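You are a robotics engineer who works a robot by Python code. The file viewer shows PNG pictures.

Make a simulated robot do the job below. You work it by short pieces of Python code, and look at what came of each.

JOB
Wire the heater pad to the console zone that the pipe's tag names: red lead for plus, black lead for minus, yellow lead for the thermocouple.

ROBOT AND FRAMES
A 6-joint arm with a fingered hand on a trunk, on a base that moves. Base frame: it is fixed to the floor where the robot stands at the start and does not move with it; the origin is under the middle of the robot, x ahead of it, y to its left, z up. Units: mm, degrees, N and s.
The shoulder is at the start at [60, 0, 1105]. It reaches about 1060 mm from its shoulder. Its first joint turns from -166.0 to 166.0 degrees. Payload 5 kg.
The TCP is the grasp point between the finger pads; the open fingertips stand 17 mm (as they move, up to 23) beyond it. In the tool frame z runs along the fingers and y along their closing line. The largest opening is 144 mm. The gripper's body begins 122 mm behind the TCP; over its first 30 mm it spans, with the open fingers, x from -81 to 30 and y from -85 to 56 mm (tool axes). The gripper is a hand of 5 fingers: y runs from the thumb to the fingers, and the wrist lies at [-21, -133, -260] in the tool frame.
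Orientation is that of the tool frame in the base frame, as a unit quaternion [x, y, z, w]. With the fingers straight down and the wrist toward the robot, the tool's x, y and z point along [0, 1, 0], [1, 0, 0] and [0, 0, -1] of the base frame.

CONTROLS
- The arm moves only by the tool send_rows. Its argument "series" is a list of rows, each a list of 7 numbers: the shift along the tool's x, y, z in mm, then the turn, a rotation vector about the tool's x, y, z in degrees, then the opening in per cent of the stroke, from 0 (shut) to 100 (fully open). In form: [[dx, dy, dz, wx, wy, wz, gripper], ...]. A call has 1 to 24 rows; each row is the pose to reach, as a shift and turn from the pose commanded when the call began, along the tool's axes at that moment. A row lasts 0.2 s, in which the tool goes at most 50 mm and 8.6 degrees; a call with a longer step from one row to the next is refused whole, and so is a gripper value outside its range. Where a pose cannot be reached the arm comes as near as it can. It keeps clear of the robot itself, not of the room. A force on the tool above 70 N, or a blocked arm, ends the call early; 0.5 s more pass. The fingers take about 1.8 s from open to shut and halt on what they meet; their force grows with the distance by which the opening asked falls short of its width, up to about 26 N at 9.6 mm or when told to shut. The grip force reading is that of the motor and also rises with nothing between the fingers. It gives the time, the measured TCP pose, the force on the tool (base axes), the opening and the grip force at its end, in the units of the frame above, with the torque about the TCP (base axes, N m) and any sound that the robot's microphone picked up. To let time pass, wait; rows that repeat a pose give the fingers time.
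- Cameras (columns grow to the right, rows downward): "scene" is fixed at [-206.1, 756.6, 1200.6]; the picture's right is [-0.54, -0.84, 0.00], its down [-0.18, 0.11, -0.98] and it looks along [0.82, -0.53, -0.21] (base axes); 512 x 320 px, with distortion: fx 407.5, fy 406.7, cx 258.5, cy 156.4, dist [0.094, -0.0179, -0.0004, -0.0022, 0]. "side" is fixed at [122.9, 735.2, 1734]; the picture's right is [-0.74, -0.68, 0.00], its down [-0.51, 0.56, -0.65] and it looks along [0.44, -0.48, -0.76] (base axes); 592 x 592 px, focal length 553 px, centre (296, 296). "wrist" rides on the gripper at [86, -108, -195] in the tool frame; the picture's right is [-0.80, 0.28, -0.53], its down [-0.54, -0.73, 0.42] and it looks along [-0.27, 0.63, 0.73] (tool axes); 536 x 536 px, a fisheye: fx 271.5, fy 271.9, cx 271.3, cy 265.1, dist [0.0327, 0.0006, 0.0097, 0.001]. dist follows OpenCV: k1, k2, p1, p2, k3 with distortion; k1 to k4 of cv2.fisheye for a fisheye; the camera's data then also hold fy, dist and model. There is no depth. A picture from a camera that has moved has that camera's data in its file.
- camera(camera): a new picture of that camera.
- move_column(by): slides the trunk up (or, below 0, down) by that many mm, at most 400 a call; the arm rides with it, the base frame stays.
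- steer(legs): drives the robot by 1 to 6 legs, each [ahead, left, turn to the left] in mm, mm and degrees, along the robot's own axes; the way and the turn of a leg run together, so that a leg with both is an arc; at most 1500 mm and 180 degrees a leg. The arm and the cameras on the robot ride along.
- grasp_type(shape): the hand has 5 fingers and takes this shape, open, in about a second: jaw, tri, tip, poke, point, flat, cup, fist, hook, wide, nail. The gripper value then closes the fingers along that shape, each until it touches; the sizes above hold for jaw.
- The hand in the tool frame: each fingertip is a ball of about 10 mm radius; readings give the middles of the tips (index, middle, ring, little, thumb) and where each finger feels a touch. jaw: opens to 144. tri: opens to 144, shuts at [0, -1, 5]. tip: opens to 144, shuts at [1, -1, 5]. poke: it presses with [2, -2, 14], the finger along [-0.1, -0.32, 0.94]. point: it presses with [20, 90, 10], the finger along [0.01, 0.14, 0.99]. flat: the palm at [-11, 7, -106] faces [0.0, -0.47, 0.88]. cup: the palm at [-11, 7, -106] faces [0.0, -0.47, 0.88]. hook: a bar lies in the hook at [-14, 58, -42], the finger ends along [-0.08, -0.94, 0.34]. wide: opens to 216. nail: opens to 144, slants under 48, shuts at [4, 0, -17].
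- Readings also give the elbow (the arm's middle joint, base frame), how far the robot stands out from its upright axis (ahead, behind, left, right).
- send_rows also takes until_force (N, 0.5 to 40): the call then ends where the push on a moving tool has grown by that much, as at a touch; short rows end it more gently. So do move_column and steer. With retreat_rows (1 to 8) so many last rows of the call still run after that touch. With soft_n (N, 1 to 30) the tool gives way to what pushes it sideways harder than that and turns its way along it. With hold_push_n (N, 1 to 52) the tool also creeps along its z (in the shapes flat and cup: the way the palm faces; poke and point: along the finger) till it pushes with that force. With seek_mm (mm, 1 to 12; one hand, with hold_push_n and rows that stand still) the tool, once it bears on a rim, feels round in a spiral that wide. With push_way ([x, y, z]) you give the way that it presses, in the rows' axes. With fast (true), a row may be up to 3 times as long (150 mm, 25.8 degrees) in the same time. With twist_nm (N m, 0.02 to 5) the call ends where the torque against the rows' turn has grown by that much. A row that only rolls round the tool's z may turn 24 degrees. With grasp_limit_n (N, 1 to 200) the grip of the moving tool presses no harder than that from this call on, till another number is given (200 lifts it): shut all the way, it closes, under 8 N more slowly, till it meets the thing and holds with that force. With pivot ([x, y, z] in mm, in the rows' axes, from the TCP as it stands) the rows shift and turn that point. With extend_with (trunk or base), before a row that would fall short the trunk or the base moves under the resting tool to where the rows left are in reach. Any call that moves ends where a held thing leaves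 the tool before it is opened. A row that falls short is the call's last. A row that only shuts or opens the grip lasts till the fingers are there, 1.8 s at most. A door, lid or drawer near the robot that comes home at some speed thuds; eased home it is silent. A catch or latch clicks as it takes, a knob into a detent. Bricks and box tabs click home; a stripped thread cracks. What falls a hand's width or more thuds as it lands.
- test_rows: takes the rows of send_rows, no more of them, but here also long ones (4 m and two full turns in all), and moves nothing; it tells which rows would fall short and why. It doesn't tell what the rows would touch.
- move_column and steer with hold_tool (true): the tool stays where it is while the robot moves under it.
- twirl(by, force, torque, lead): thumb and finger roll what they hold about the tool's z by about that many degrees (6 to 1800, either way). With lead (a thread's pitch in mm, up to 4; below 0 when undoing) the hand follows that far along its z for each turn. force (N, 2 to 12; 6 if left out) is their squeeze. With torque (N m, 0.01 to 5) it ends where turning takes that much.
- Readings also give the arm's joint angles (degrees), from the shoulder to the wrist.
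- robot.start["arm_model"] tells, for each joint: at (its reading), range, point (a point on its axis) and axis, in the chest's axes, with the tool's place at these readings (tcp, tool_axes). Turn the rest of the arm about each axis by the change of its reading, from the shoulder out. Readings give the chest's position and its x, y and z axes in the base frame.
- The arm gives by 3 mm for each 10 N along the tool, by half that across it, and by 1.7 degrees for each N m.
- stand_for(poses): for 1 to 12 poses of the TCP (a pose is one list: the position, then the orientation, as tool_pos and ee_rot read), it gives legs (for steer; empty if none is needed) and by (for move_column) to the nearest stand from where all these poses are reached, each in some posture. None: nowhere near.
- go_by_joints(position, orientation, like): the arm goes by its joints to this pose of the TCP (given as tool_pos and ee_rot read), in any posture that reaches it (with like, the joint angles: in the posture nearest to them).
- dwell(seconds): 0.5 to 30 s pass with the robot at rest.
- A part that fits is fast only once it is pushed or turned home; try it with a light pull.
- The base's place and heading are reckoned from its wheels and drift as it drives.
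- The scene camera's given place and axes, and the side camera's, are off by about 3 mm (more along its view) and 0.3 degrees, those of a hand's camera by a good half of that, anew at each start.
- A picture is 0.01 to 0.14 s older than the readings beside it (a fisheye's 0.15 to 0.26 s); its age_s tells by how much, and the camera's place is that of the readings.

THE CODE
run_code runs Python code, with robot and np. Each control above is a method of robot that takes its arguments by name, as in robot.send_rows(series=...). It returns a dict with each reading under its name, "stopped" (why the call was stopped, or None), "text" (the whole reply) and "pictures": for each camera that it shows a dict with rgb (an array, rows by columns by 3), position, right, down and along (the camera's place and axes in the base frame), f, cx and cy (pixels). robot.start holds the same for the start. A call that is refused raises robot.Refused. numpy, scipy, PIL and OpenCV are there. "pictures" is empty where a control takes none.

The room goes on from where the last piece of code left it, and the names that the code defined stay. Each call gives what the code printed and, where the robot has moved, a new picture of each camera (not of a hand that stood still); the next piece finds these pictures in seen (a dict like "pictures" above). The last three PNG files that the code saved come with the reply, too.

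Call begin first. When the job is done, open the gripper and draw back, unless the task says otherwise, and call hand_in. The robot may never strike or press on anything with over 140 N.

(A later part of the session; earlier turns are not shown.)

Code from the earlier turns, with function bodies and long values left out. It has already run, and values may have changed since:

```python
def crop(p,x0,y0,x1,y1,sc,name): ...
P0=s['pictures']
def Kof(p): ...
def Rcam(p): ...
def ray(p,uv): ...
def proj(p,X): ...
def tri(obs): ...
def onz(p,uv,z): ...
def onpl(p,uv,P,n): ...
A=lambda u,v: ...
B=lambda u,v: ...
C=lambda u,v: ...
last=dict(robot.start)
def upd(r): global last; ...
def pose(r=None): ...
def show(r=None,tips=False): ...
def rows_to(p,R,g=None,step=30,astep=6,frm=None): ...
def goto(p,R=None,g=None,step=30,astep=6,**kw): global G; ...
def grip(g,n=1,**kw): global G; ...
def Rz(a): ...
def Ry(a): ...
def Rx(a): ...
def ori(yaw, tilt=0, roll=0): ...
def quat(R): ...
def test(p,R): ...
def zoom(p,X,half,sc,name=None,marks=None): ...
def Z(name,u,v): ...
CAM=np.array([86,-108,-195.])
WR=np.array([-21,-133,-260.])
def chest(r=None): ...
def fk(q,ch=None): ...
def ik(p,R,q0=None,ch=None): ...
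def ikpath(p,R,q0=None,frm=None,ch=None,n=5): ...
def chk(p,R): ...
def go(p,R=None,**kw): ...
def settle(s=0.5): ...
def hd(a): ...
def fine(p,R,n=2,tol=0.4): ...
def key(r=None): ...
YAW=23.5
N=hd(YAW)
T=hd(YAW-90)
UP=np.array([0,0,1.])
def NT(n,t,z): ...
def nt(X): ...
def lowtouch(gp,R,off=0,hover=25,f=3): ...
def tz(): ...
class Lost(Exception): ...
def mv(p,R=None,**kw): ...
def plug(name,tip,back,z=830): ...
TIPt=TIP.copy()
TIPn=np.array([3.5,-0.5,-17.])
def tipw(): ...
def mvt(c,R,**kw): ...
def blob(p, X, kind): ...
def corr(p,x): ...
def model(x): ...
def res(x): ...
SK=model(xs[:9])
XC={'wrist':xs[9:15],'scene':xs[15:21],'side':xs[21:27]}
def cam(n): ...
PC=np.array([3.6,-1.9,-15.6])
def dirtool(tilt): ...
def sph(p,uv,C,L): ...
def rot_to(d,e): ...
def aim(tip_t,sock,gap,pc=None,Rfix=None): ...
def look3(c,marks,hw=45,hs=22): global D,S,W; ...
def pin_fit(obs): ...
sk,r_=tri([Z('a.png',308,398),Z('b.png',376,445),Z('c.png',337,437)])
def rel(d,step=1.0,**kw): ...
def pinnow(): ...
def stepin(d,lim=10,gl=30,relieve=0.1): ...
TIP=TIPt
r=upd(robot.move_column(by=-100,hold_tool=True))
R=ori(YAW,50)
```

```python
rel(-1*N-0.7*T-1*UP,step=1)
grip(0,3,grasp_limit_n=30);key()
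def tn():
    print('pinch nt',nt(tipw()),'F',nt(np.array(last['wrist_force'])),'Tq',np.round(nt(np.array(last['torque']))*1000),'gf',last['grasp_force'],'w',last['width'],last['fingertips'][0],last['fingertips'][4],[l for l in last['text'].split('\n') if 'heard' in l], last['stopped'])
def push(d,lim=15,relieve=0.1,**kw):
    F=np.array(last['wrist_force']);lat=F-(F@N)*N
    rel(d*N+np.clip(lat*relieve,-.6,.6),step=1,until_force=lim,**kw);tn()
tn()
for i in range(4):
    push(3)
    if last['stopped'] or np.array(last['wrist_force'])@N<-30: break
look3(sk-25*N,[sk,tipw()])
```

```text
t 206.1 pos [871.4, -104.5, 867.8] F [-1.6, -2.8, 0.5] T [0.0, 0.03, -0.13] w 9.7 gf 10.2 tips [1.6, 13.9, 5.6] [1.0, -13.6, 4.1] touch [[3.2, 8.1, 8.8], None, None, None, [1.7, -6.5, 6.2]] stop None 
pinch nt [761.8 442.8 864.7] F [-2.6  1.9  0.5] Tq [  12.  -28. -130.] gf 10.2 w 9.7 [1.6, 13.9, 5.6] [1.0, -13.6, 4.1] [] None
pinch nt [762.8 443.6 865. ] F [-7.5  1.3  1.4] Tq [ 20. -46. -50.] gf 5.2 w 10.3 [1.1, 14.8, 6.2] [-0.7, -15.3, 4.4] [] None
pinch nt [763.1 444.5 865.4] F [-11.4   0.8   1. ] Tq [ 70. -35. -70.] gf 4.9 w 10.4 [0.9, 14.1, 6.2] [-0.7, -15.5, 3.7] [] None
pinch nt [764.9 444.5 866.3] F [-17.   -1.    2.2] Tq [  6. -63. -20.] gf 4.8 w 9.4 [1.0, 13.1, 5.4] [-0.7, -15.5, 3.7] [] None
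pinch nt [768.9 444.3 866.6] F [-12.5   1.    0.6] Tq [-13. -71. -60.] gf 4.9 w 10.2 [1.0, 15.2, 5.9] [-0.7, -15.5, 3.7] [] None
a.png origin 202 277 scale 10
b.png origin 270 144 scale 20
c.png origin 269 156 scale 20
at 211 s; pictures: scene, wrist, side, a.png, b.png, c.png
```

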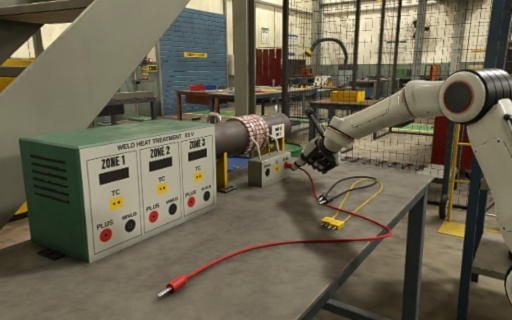

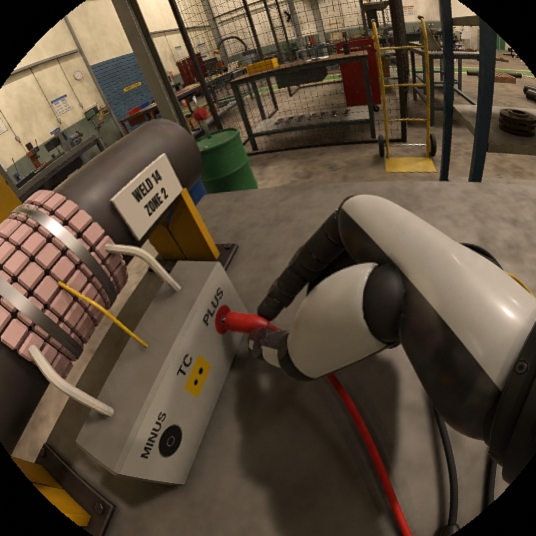

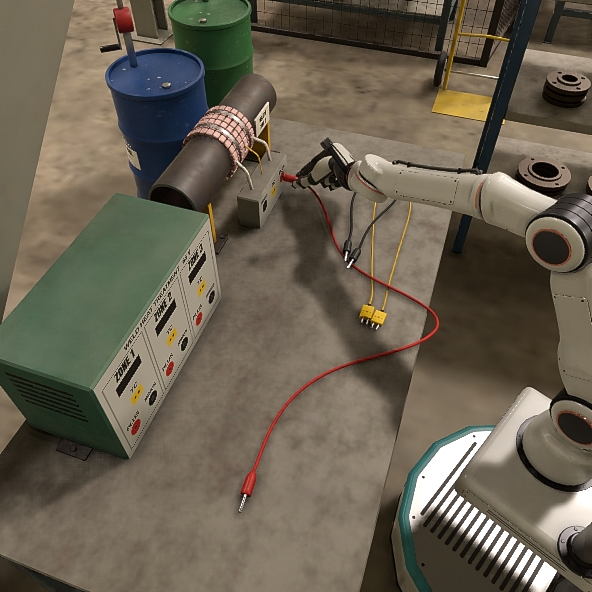

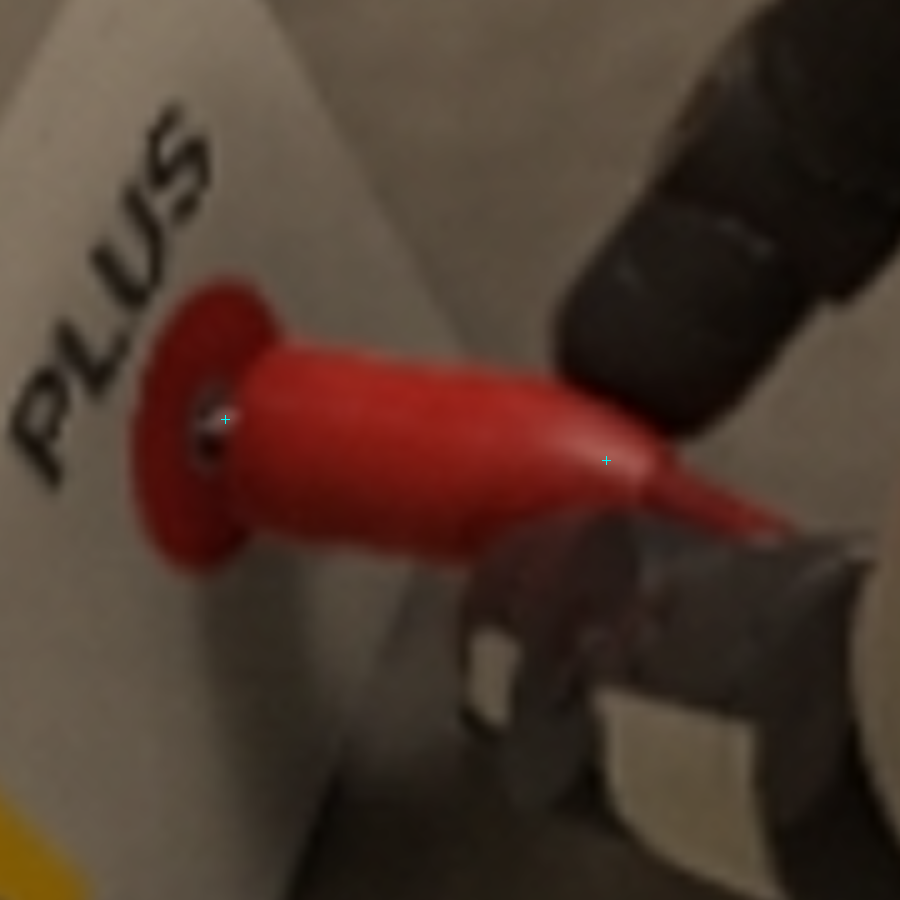

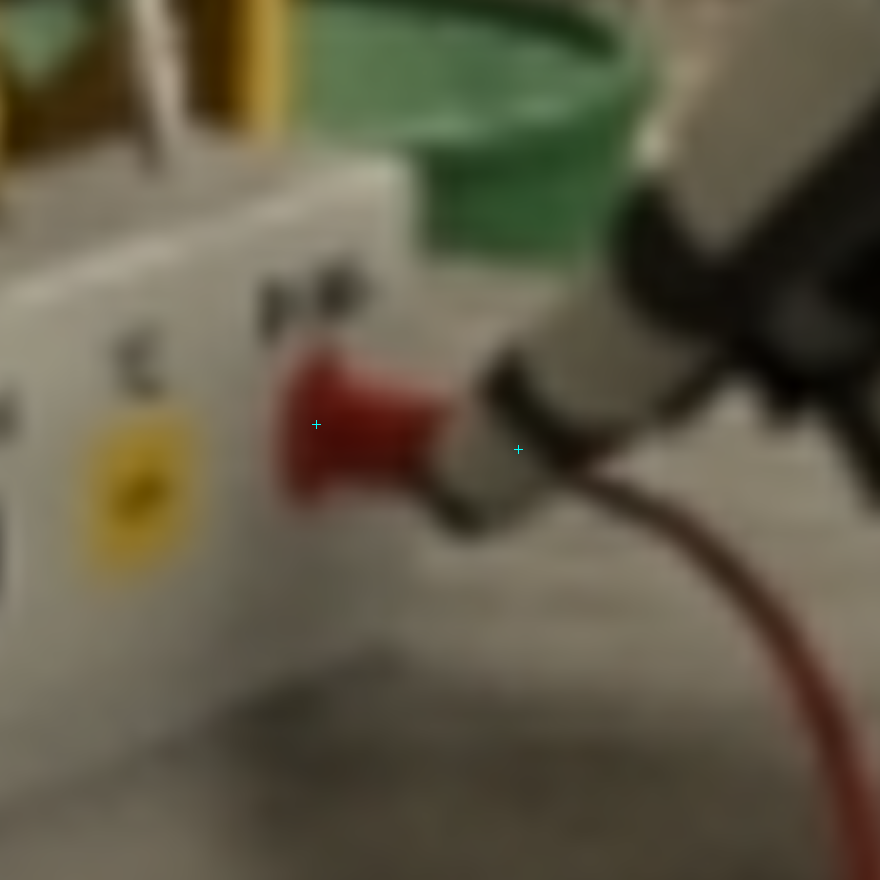

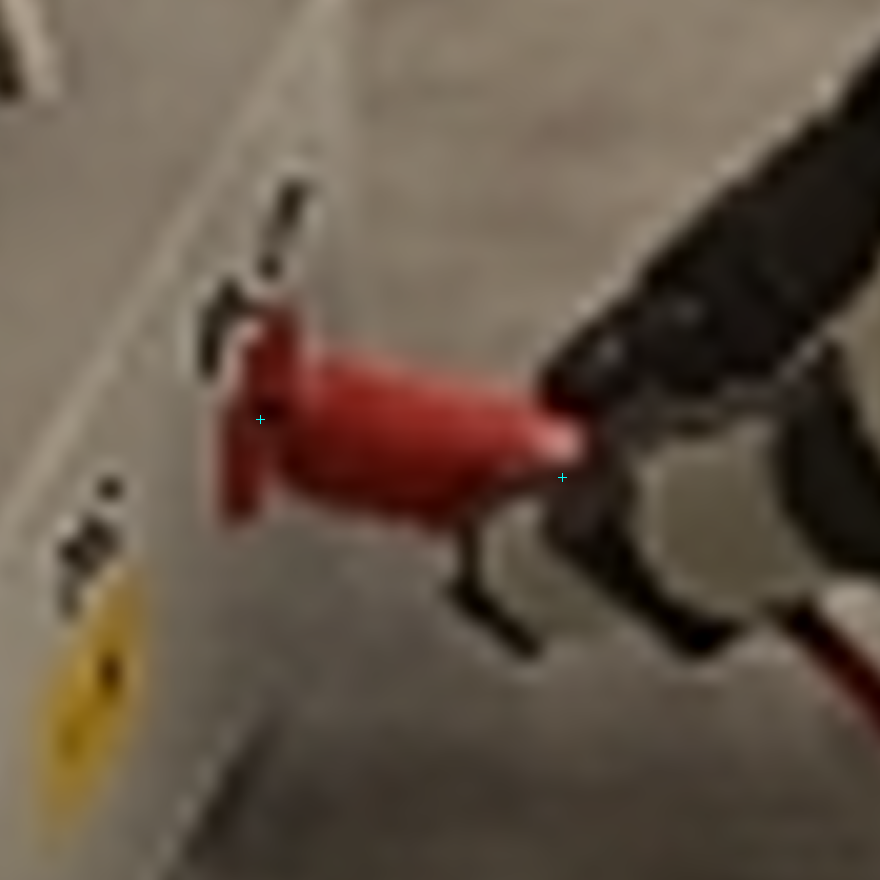

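```python
for i in range(7):
    push(2.5)
    if last['stopped'] or np.array(last['wrist_force'])@N<-27: break
look3(sk-25*N,[sk,tipw()])
```

```text
pinch nt [771.6 443.8 866. ] F [-13.1   1.3   1. ] Tq [  8. -18. -70.] gf 4.4 w 10.2 [1.0, 15.2, 5.9] [0.4, -15.1, 4.4] [] None
pinch nt [774.1 443.9 866.3] F [-13.3   0.4   1.2] Tq [ -2. -45. -50.] gf 5.3 w 10.2 [1.0, 15.2, 5.9] [-0.1, -15.5, 3.6] ['heard: snap'] None
pinch nt [775.8 443.9 864.8] F [-14.9   0.3   0.8] Tq [-23. -97. -20.] gf 5.0 w 10.5 [1.0, 15.2, 5.9] [-0.1, -15.5, 3.6] [] None
pinch nt [777.6 444.5 867.1] F [-17.4  -0.1   1.9] Tq [  48. -110.  -40.] gf 4.6 w 9.7 [1.0, 15.2, 5.9] [-3.1, -16.4, 4.4] [] None
pinch nt [778.2 444.9 869.4] F [-19.   -0.2   3.9] Tq [ 75. -98.  20.] gf 5.1 w 9.6 [0.3, 16.0, 6.1] [-5.7, -16.3, 3.8] [] None
pinch nt [781.2 444.  869.3] F [-19.8  -1.3   4.8] Tq [  48. -110.   50.] gf 9.7 w 9.9 [0.8, 14.7, 5.6] [-5.9, -15.5, 2.5] [] None
pinch nt [781.7 443.8 869.5] F [-21.5  -1.3   4.9] Tq [  99. -153.  -10.] gf 18.2 w 9.9 [0.8, 14.7, 5.6] [-6.4, -14.7, 3.0] [] None
a.png origin 215 281 scale 10
b.png origin 270 144 scale 20
c.png origin 269 156 scale 20
at 218 s; pictures: scene, wrist, side, a.png, b.png, c.png
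```

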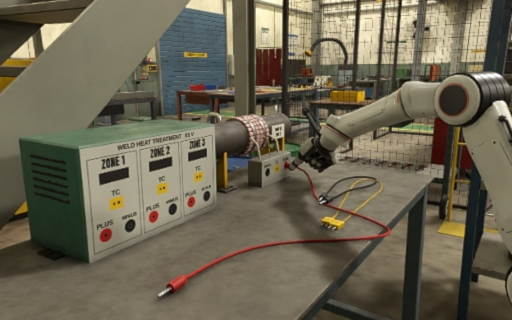

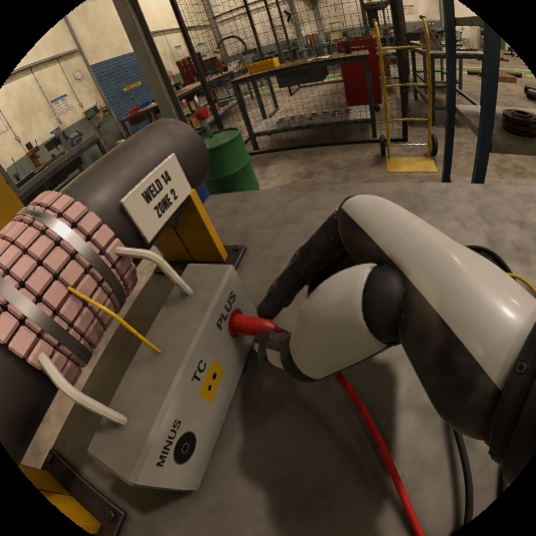

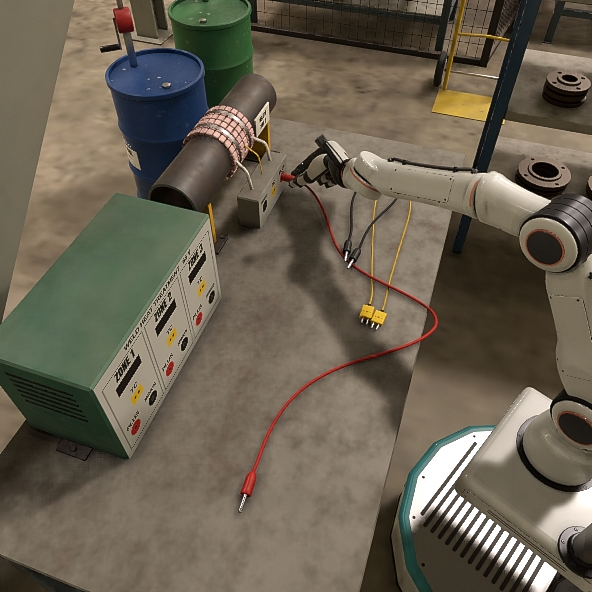

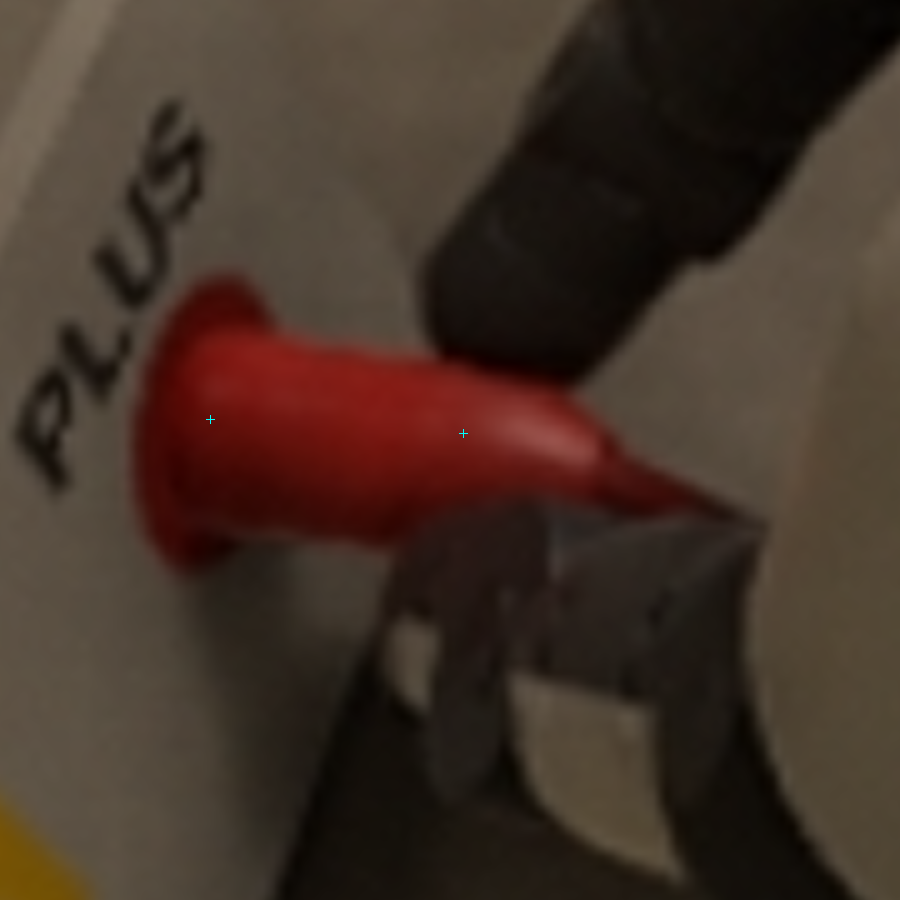

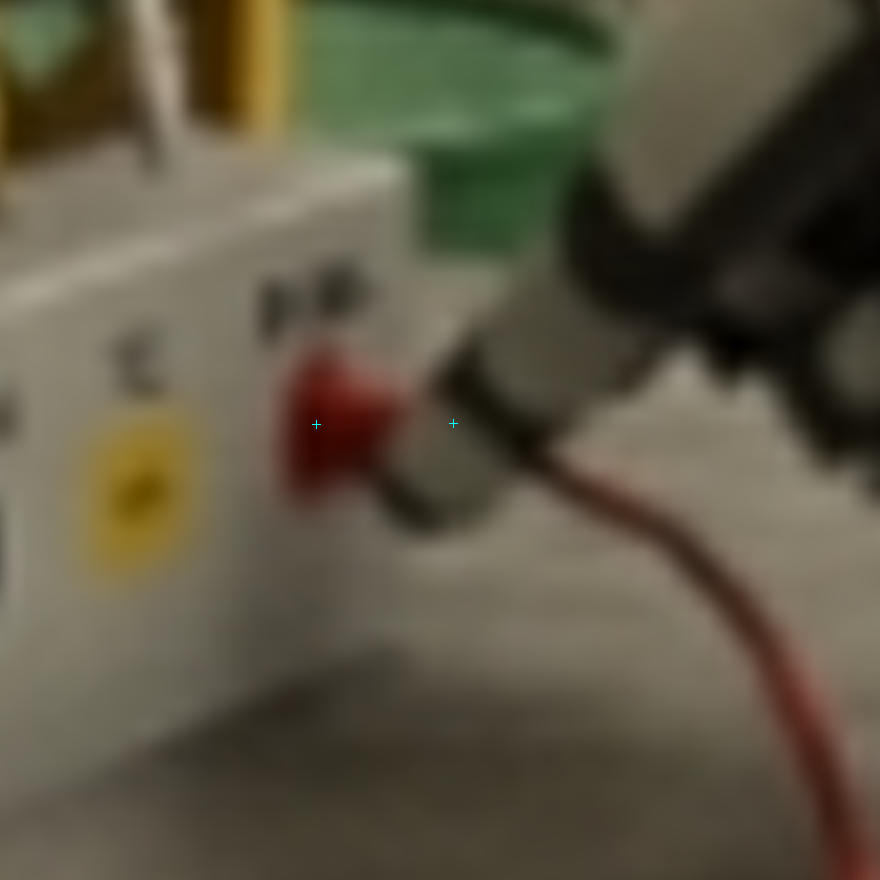

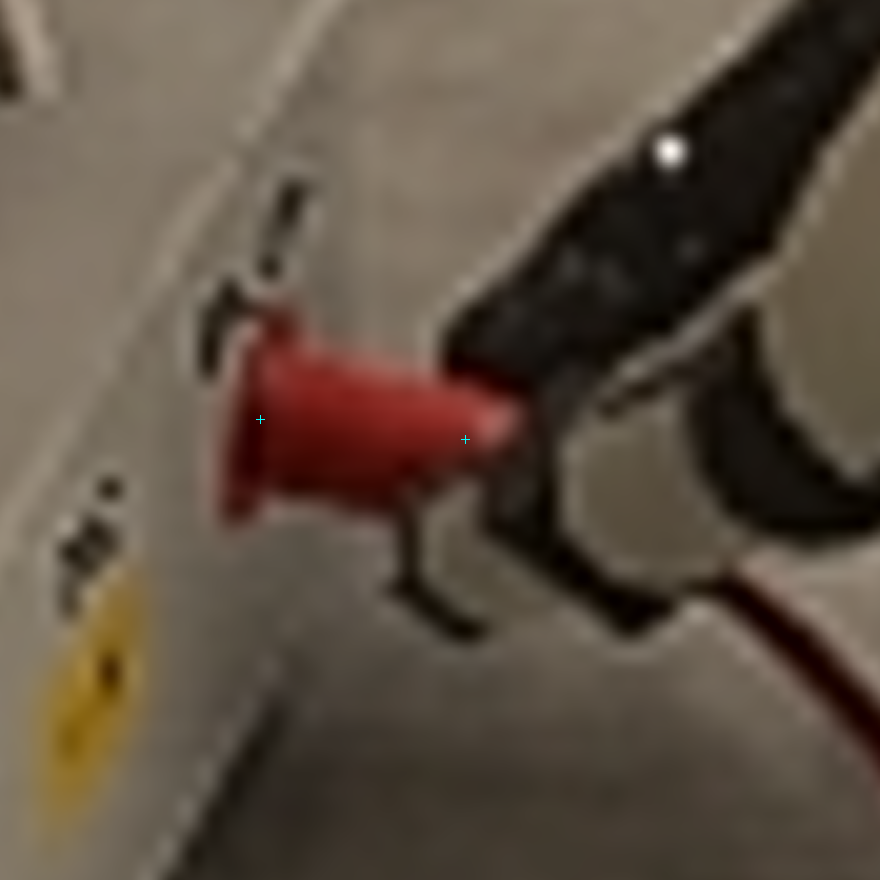

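```python
rel(-5*N,step=1);tn()
grip(22,2);tn()
rel(-10*N+45*UP,step=6)
settle();look3(sk-25*N,[sk,sk-42*N])
```

```text
pinch nt [783.4 444.  871.1] F [-10.6   3.    5.9] Tq [-42. -29.   0.] gf 26.0 w 8.0 [0.5, 14.0, 6.5] [-9.1, -15.5, 2.1] [] None
pinch nt [782.8 444.4 871.9] F [-0.1  0.6  0. ] Tq [ -6. -35.  50.] gf 0.0 w 32.8 [-0.3, 27.1, 6.1] [-0.5, -27.0, 4.3] [] None
a.png origin 224 301 scale 10
b.png origin 270 144 scale 20
c.png origin 269 156 scale 20
at 225 s; pictures: scene, wrist, side, a.png, b.png, c.png
```

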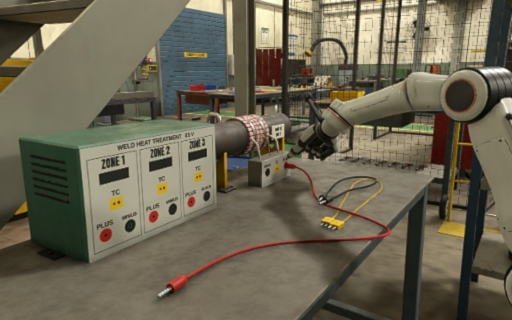

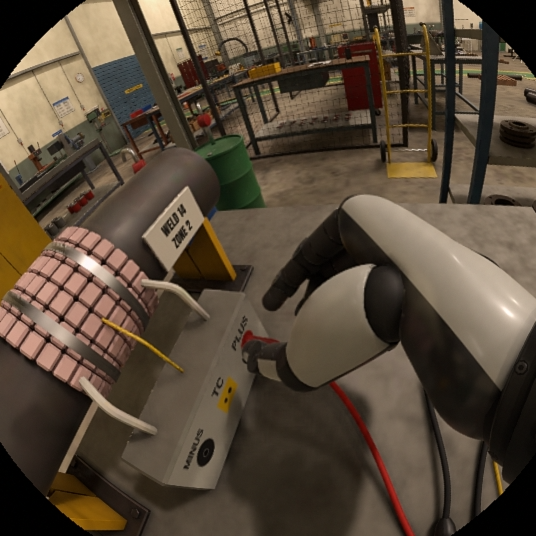

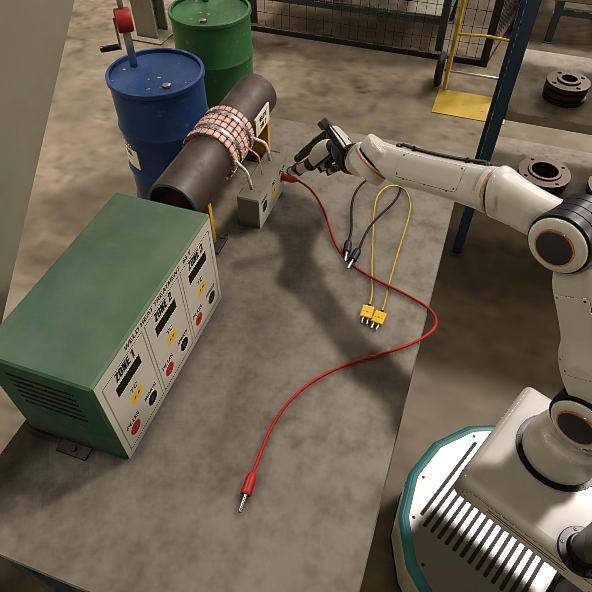

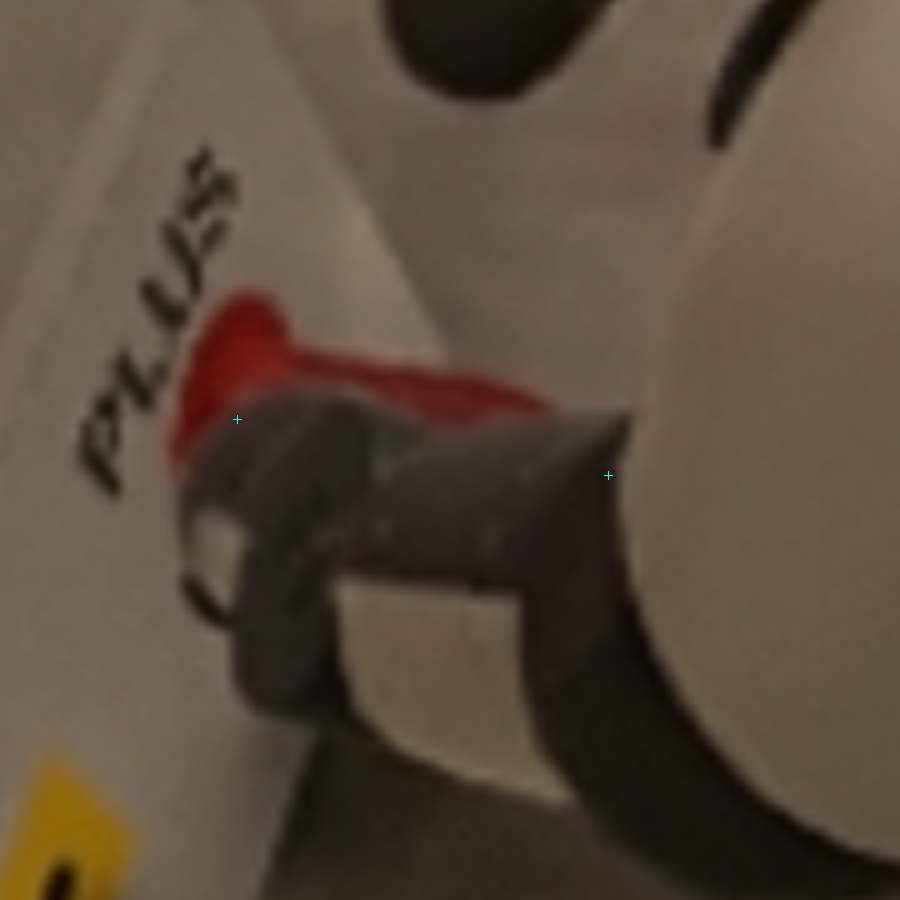

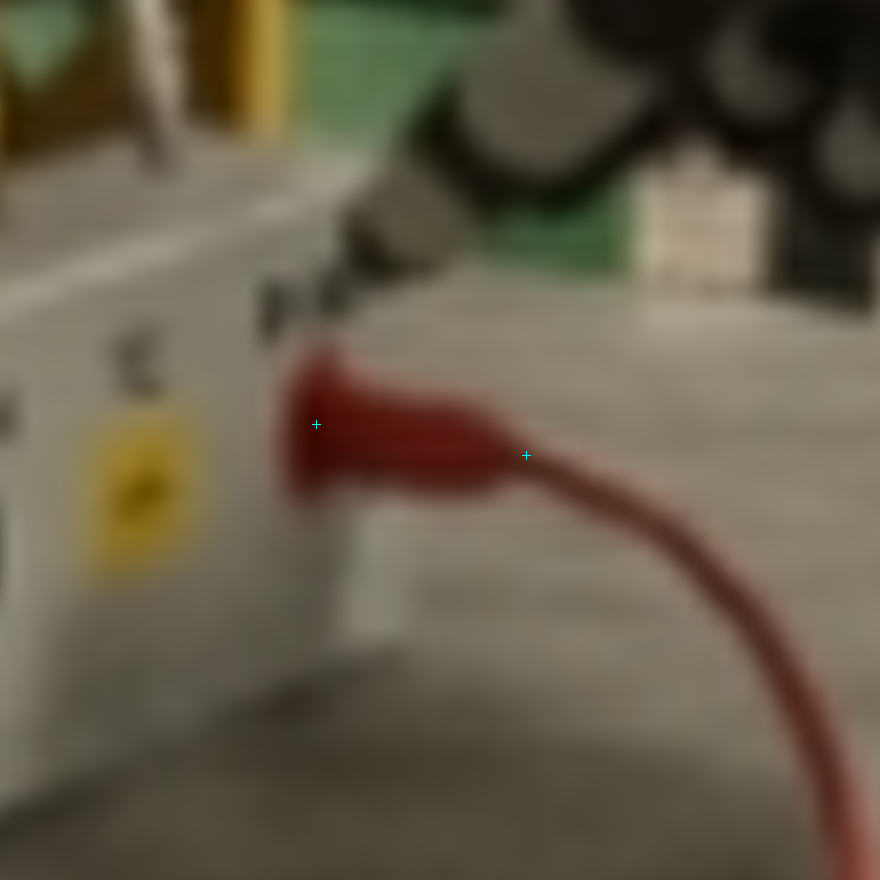

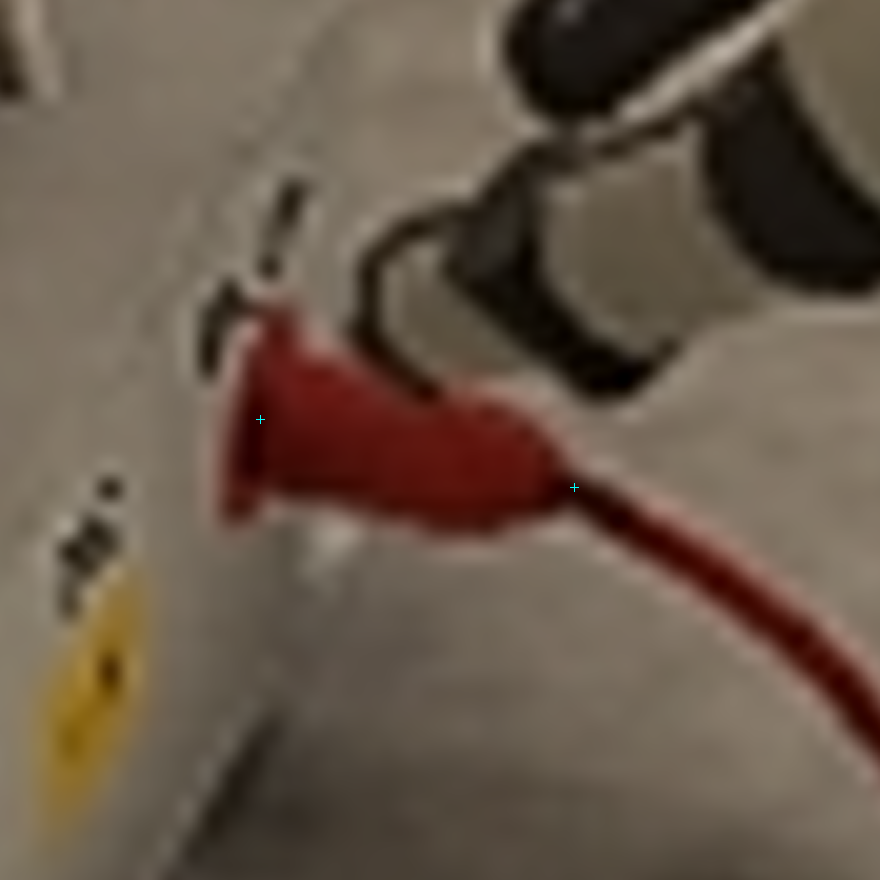

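```python
def where(uv,z=830): return onz(corr(P0['side'],XC['side']),uv,z)
print(where((241,512)),where((251,473)))
mvt(NT(700,380,980),ori(40,30),step=25,astep=5)
upd(robot.grasp_type(shape='nail'));grip(22,2);TIP=TIPn
mvt(NT(620,100,970),ori(80,25),step=30,astep=5)
mvt([420,440,900],ori(115,25),step=30,astep=5);settle();print(last['joint angles'])
W=cam('wrist');zoom(W,(where((241,512))+where((251,473)))/2,70,7,'a.png');
```

```text
[398.9 558.6 830. ] [433.4 502.3 830. ]
[-42.8, -7.4, 0.0, 114.5, 6.4, 35.9, 6.6]
a.png origin 134 221 scale 7
at 236 s; pictures: scene, wrist, side, a.png
```

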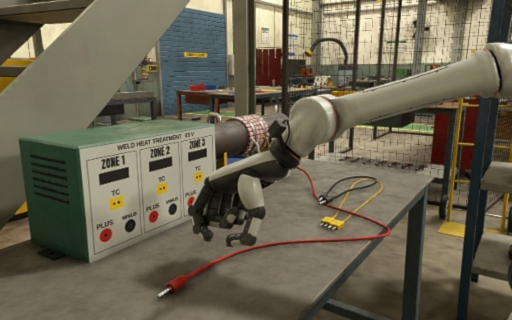

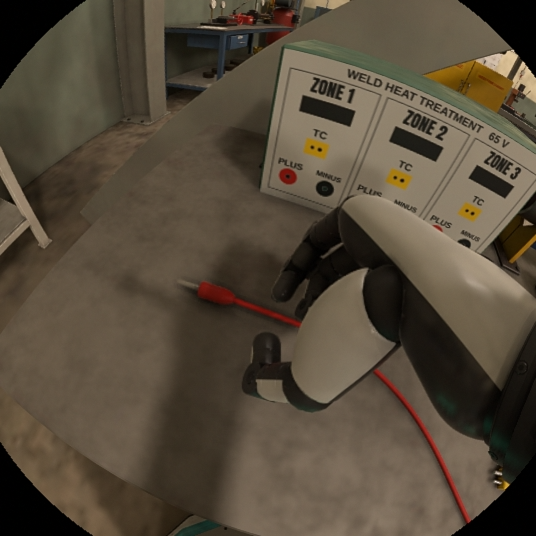

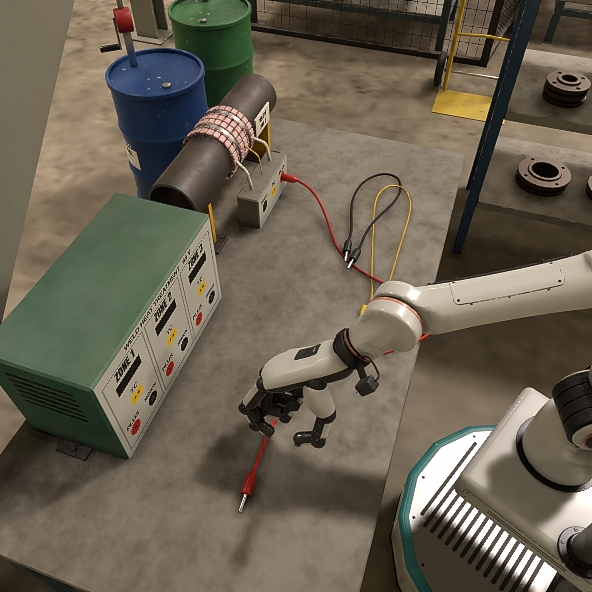

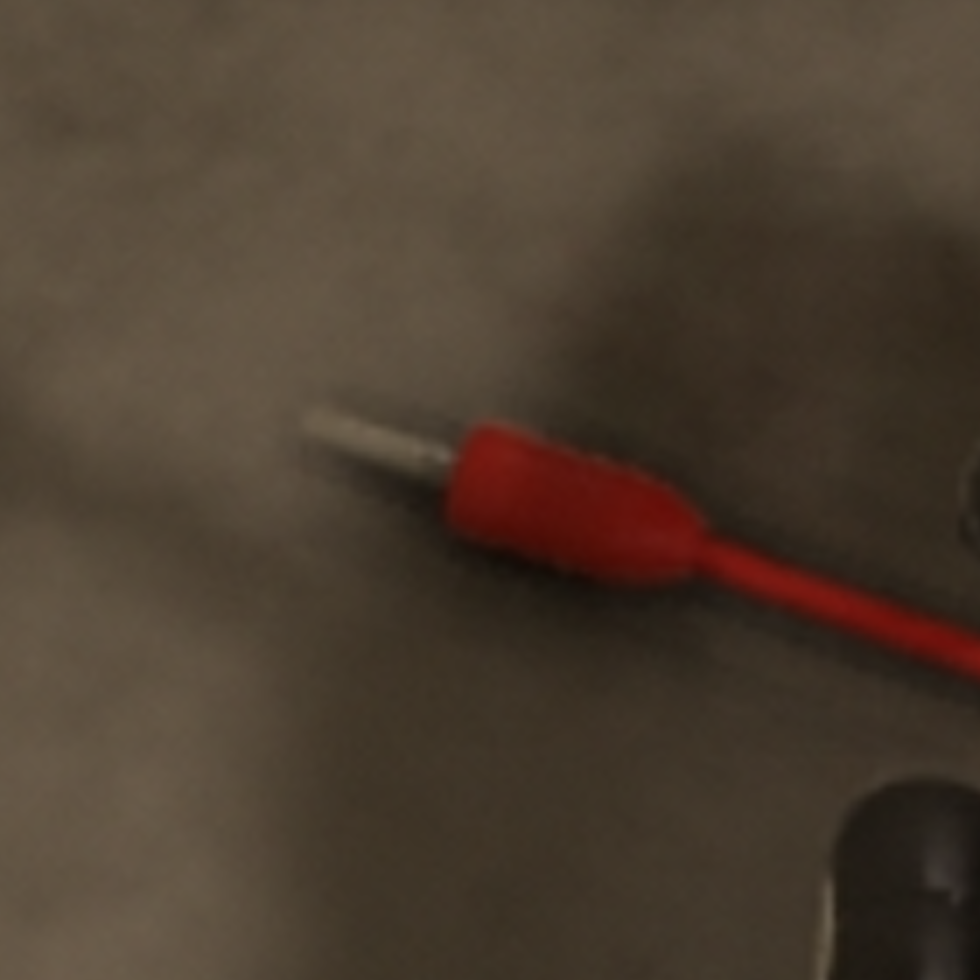

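```python
f2,h2=plug('a.png',(300,422),(708,548),829.5)
R=ori(h2,27,0)
gp=f2-21*hd(h2)
lowtouch(gp,R)
grip(0,3,grasp_limit_n=12);key();tz()
a,_=pose();mv(a+[0,0,20],R,step=3);key();tz()
W=cam('wrist');S=cam('scene');c=tipw()
zoom(W,c,65,8,'a.png',[c]);
```

```text
front [415.2 535.9 829.5] heading 118.6 len 71.9
STOPPED stopped in row 8: the force on the tool changed by as much as was asked; the commanded pose now lies on the row's line, as far along as the tool got
t 242.8 pos [426.1, 522.1, 815.8] F [-0.2, -0.2, 0.8] T [0.02, 0.0, 0.04] w 31.1 gf 0.1 tips [3.3, 25.2, -16.4] [2.8, -26.8, -17.8] touch [[-3.8, 19.0, -6.7], None, None, None, None] stop stopped in row 8: the force on the tool changed by as much as was asked; the commanded pose now lies on the row's line, as far along as the tool got 
touch z [np.float64(820.1), None, None, None, None]
t 244.3 pos [425.4, 523.6, 815.8] F [-0.6, 0.4, 0.5] T [-0.02, 0.05, -0.02] w 14.8 gf 5.4 tips [3.4, 14.8, -16.6] [3.4, -19.9, -18.1] touch [[3.4, 7.2, -16.3], None, None, None, [3.1, -11.0, -16.7]] stop None 
touch world [array([433.8, 523.3, 831.9]), array([418.1, 514.1, 832.1])]
t 246.0 pos [423.4, 523.8, 836.2] F [-0.1, 0.0, 0.3] T [0.0, 0.01, 0.04] w 13.4 gf 5.2 tips [4.3, 14.2, -16.4] [3.4, -19.9, -18.1] touch [[4.1, 7.6, -15.3], None, None, None, [2.4, -10.6, -16.8]] stop None 
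touch world [array([431.6, 524.5, 851.7]), array([416.6, 513.9, 852.2])]
a.png origin 209 249 scale 8
at 246 s; pictures: scene, wrist, side, a.png
```

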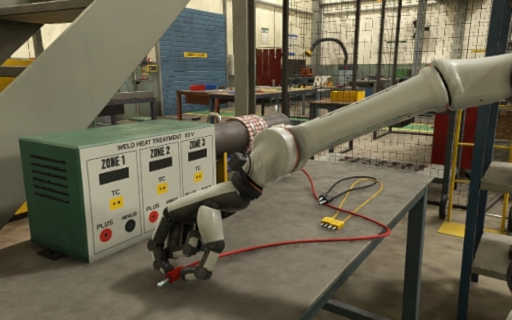

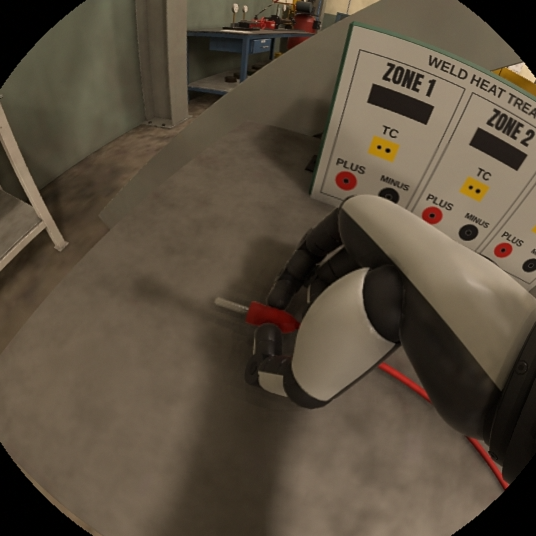

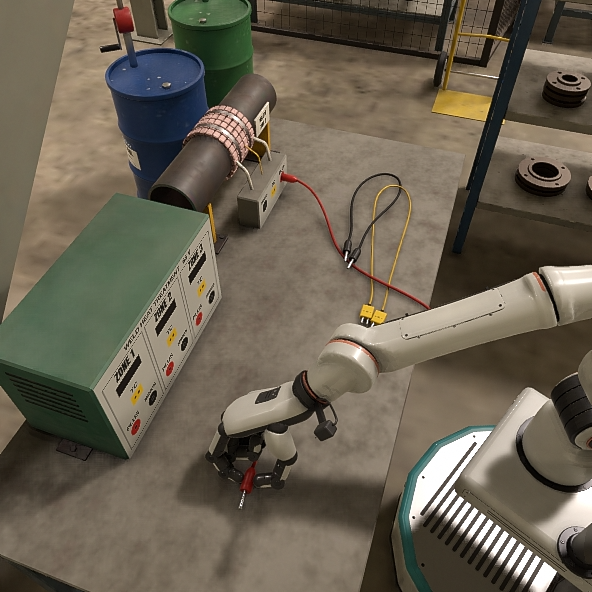

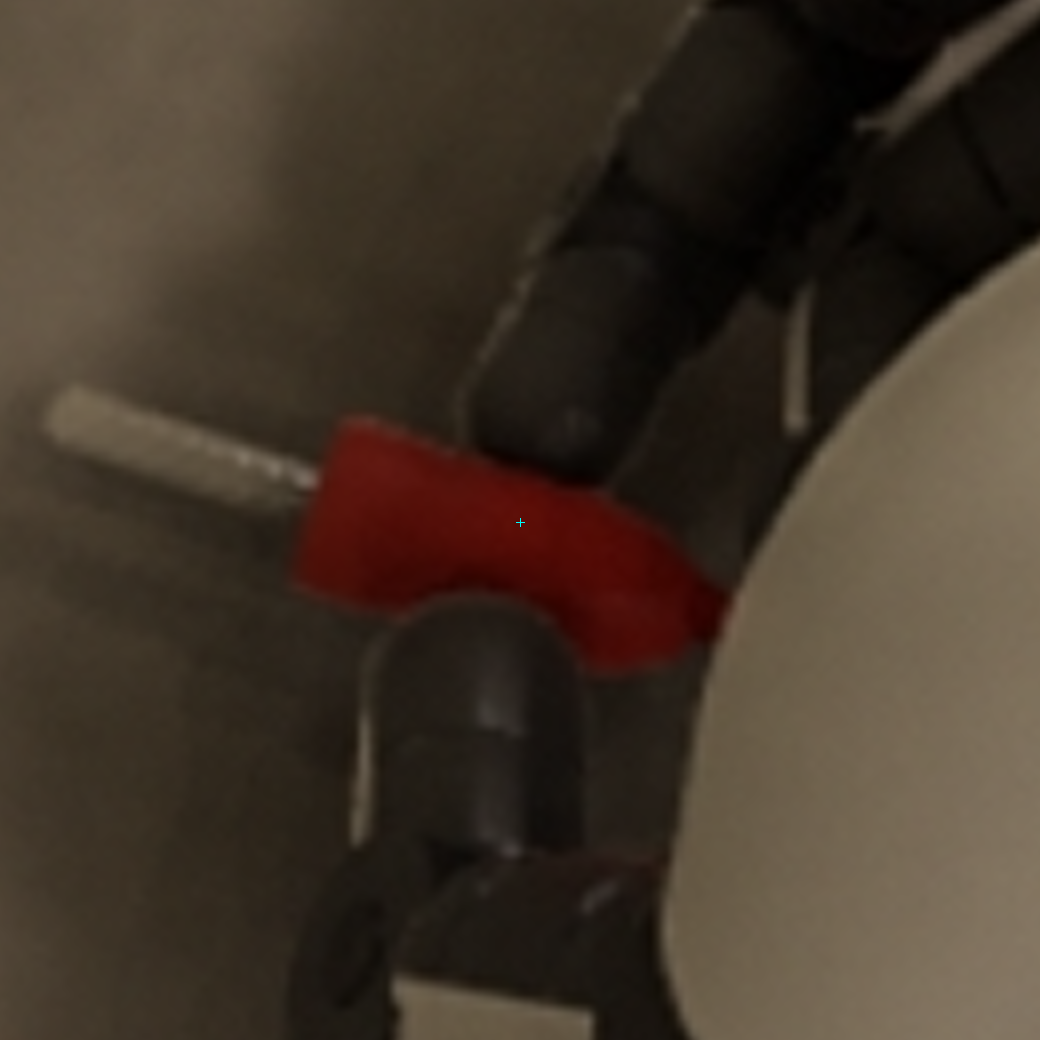

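```python
for tl,ro in[(27,0),(27,20),(15,25),(10,25),(50,0)]:
    R=ori(YAW,tl,ro);p=SK['z2p']-30*N-R@TIP;q,e=ikpath(p,R);print(tl,ro,q,round(e,1),'cam',nt(p+R@CAM),'wr',nt(p+R@WR))
mvt(NT(660,-250,860),ori(80,27),step=10,astep=3);key()
mvt(NT(700,-190,865),ori(45,27),step=10,astep=3);key()
mvt(SK['z2p']-75*N,ori(YAW,27),step=10,astep=3);settle();key()
PIN=PC+51*dirtool(27);a,b=pose();look3(a+b@PIN-15*N,[a+b@PIN,SK['z2p']],45,30)
```

```text
27 0 [-52.   40.6   0.   55.9 -76.  100.6 102. ] 0.0 cam [ 771.4 -271.9 1061.3] wr [ 646.6 -296.9 1070.6]
27 20 [-45.8  33.1   0.   63.1 -52.   85.5 106.6] 0.0 cam [ 771.4 -198.4 1086.2] wr [ 646.6 -218.6 1103.5]
15 25 [-41.9  41.    0.   47.2 -47.5 101.8  85.1] 0.0 cam [ 812.3 -180.1 1085.8] wr [ 692.2 -188.  1128.2]
10 25 [-41.1  47.2   0.   35.9 -51.4 113.4  74.3] 0.0 cam [ 829.1 -181.7 1082.5] wr [ 712.4 -185.1 1134.2]
50 0 [-55.1  31.    0.   80.6 -87.   79.9 143.2] 0.0 cam [ 695.4 -271.9 1042.8] wr [ 576.8 -296.9 1002.6]
t 249.1 pos [507.9, 496.5, 840.4] F [0.1, 0.1, 0.5] T [0.02, -0.01, -0.03] w 12.5 gf 5.5 tips [4.3, 14.2, -16.4] [3.4, -19.9, -18.1] touch [[3.5, 6.7, -14.5], None, None, None, [3.2, -10.8, -16.8]] stop None 
t 251.8 pos [569.0, 455.8, 849.7] F [0.1, -0.3, -1.1] T [0.0, -0.01, 0.01] w 12.5 gf 5.6 tips [4.3, 14.2, -16.4] [3.4, -19.9, -18.1] touch [[3.9, 7.5, -14.5], None, None, None, [3.7, -10.8, -17.2]] stop None 
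t 254.3 pos [612.1, 446.4, 847.9] F [0.2, -0.5, 0.2] T [-0.01, -0.03, 0.0] w 12.5 gf 5.4 tips [4.3, 14.2, -16.4] [3.4, -19.9, -18.1] touch [[4.5, 6.8, -15.2], None, None, None, [2.8, -11.1, -17.0]] stop None 
a.png origin 185 259 scale 10
b.png origin 134 191 scale 15
c.png origin 157 346 scale 15
at 254 s; pictures: scene, wrist, side, a.png, b.png, c.png
```

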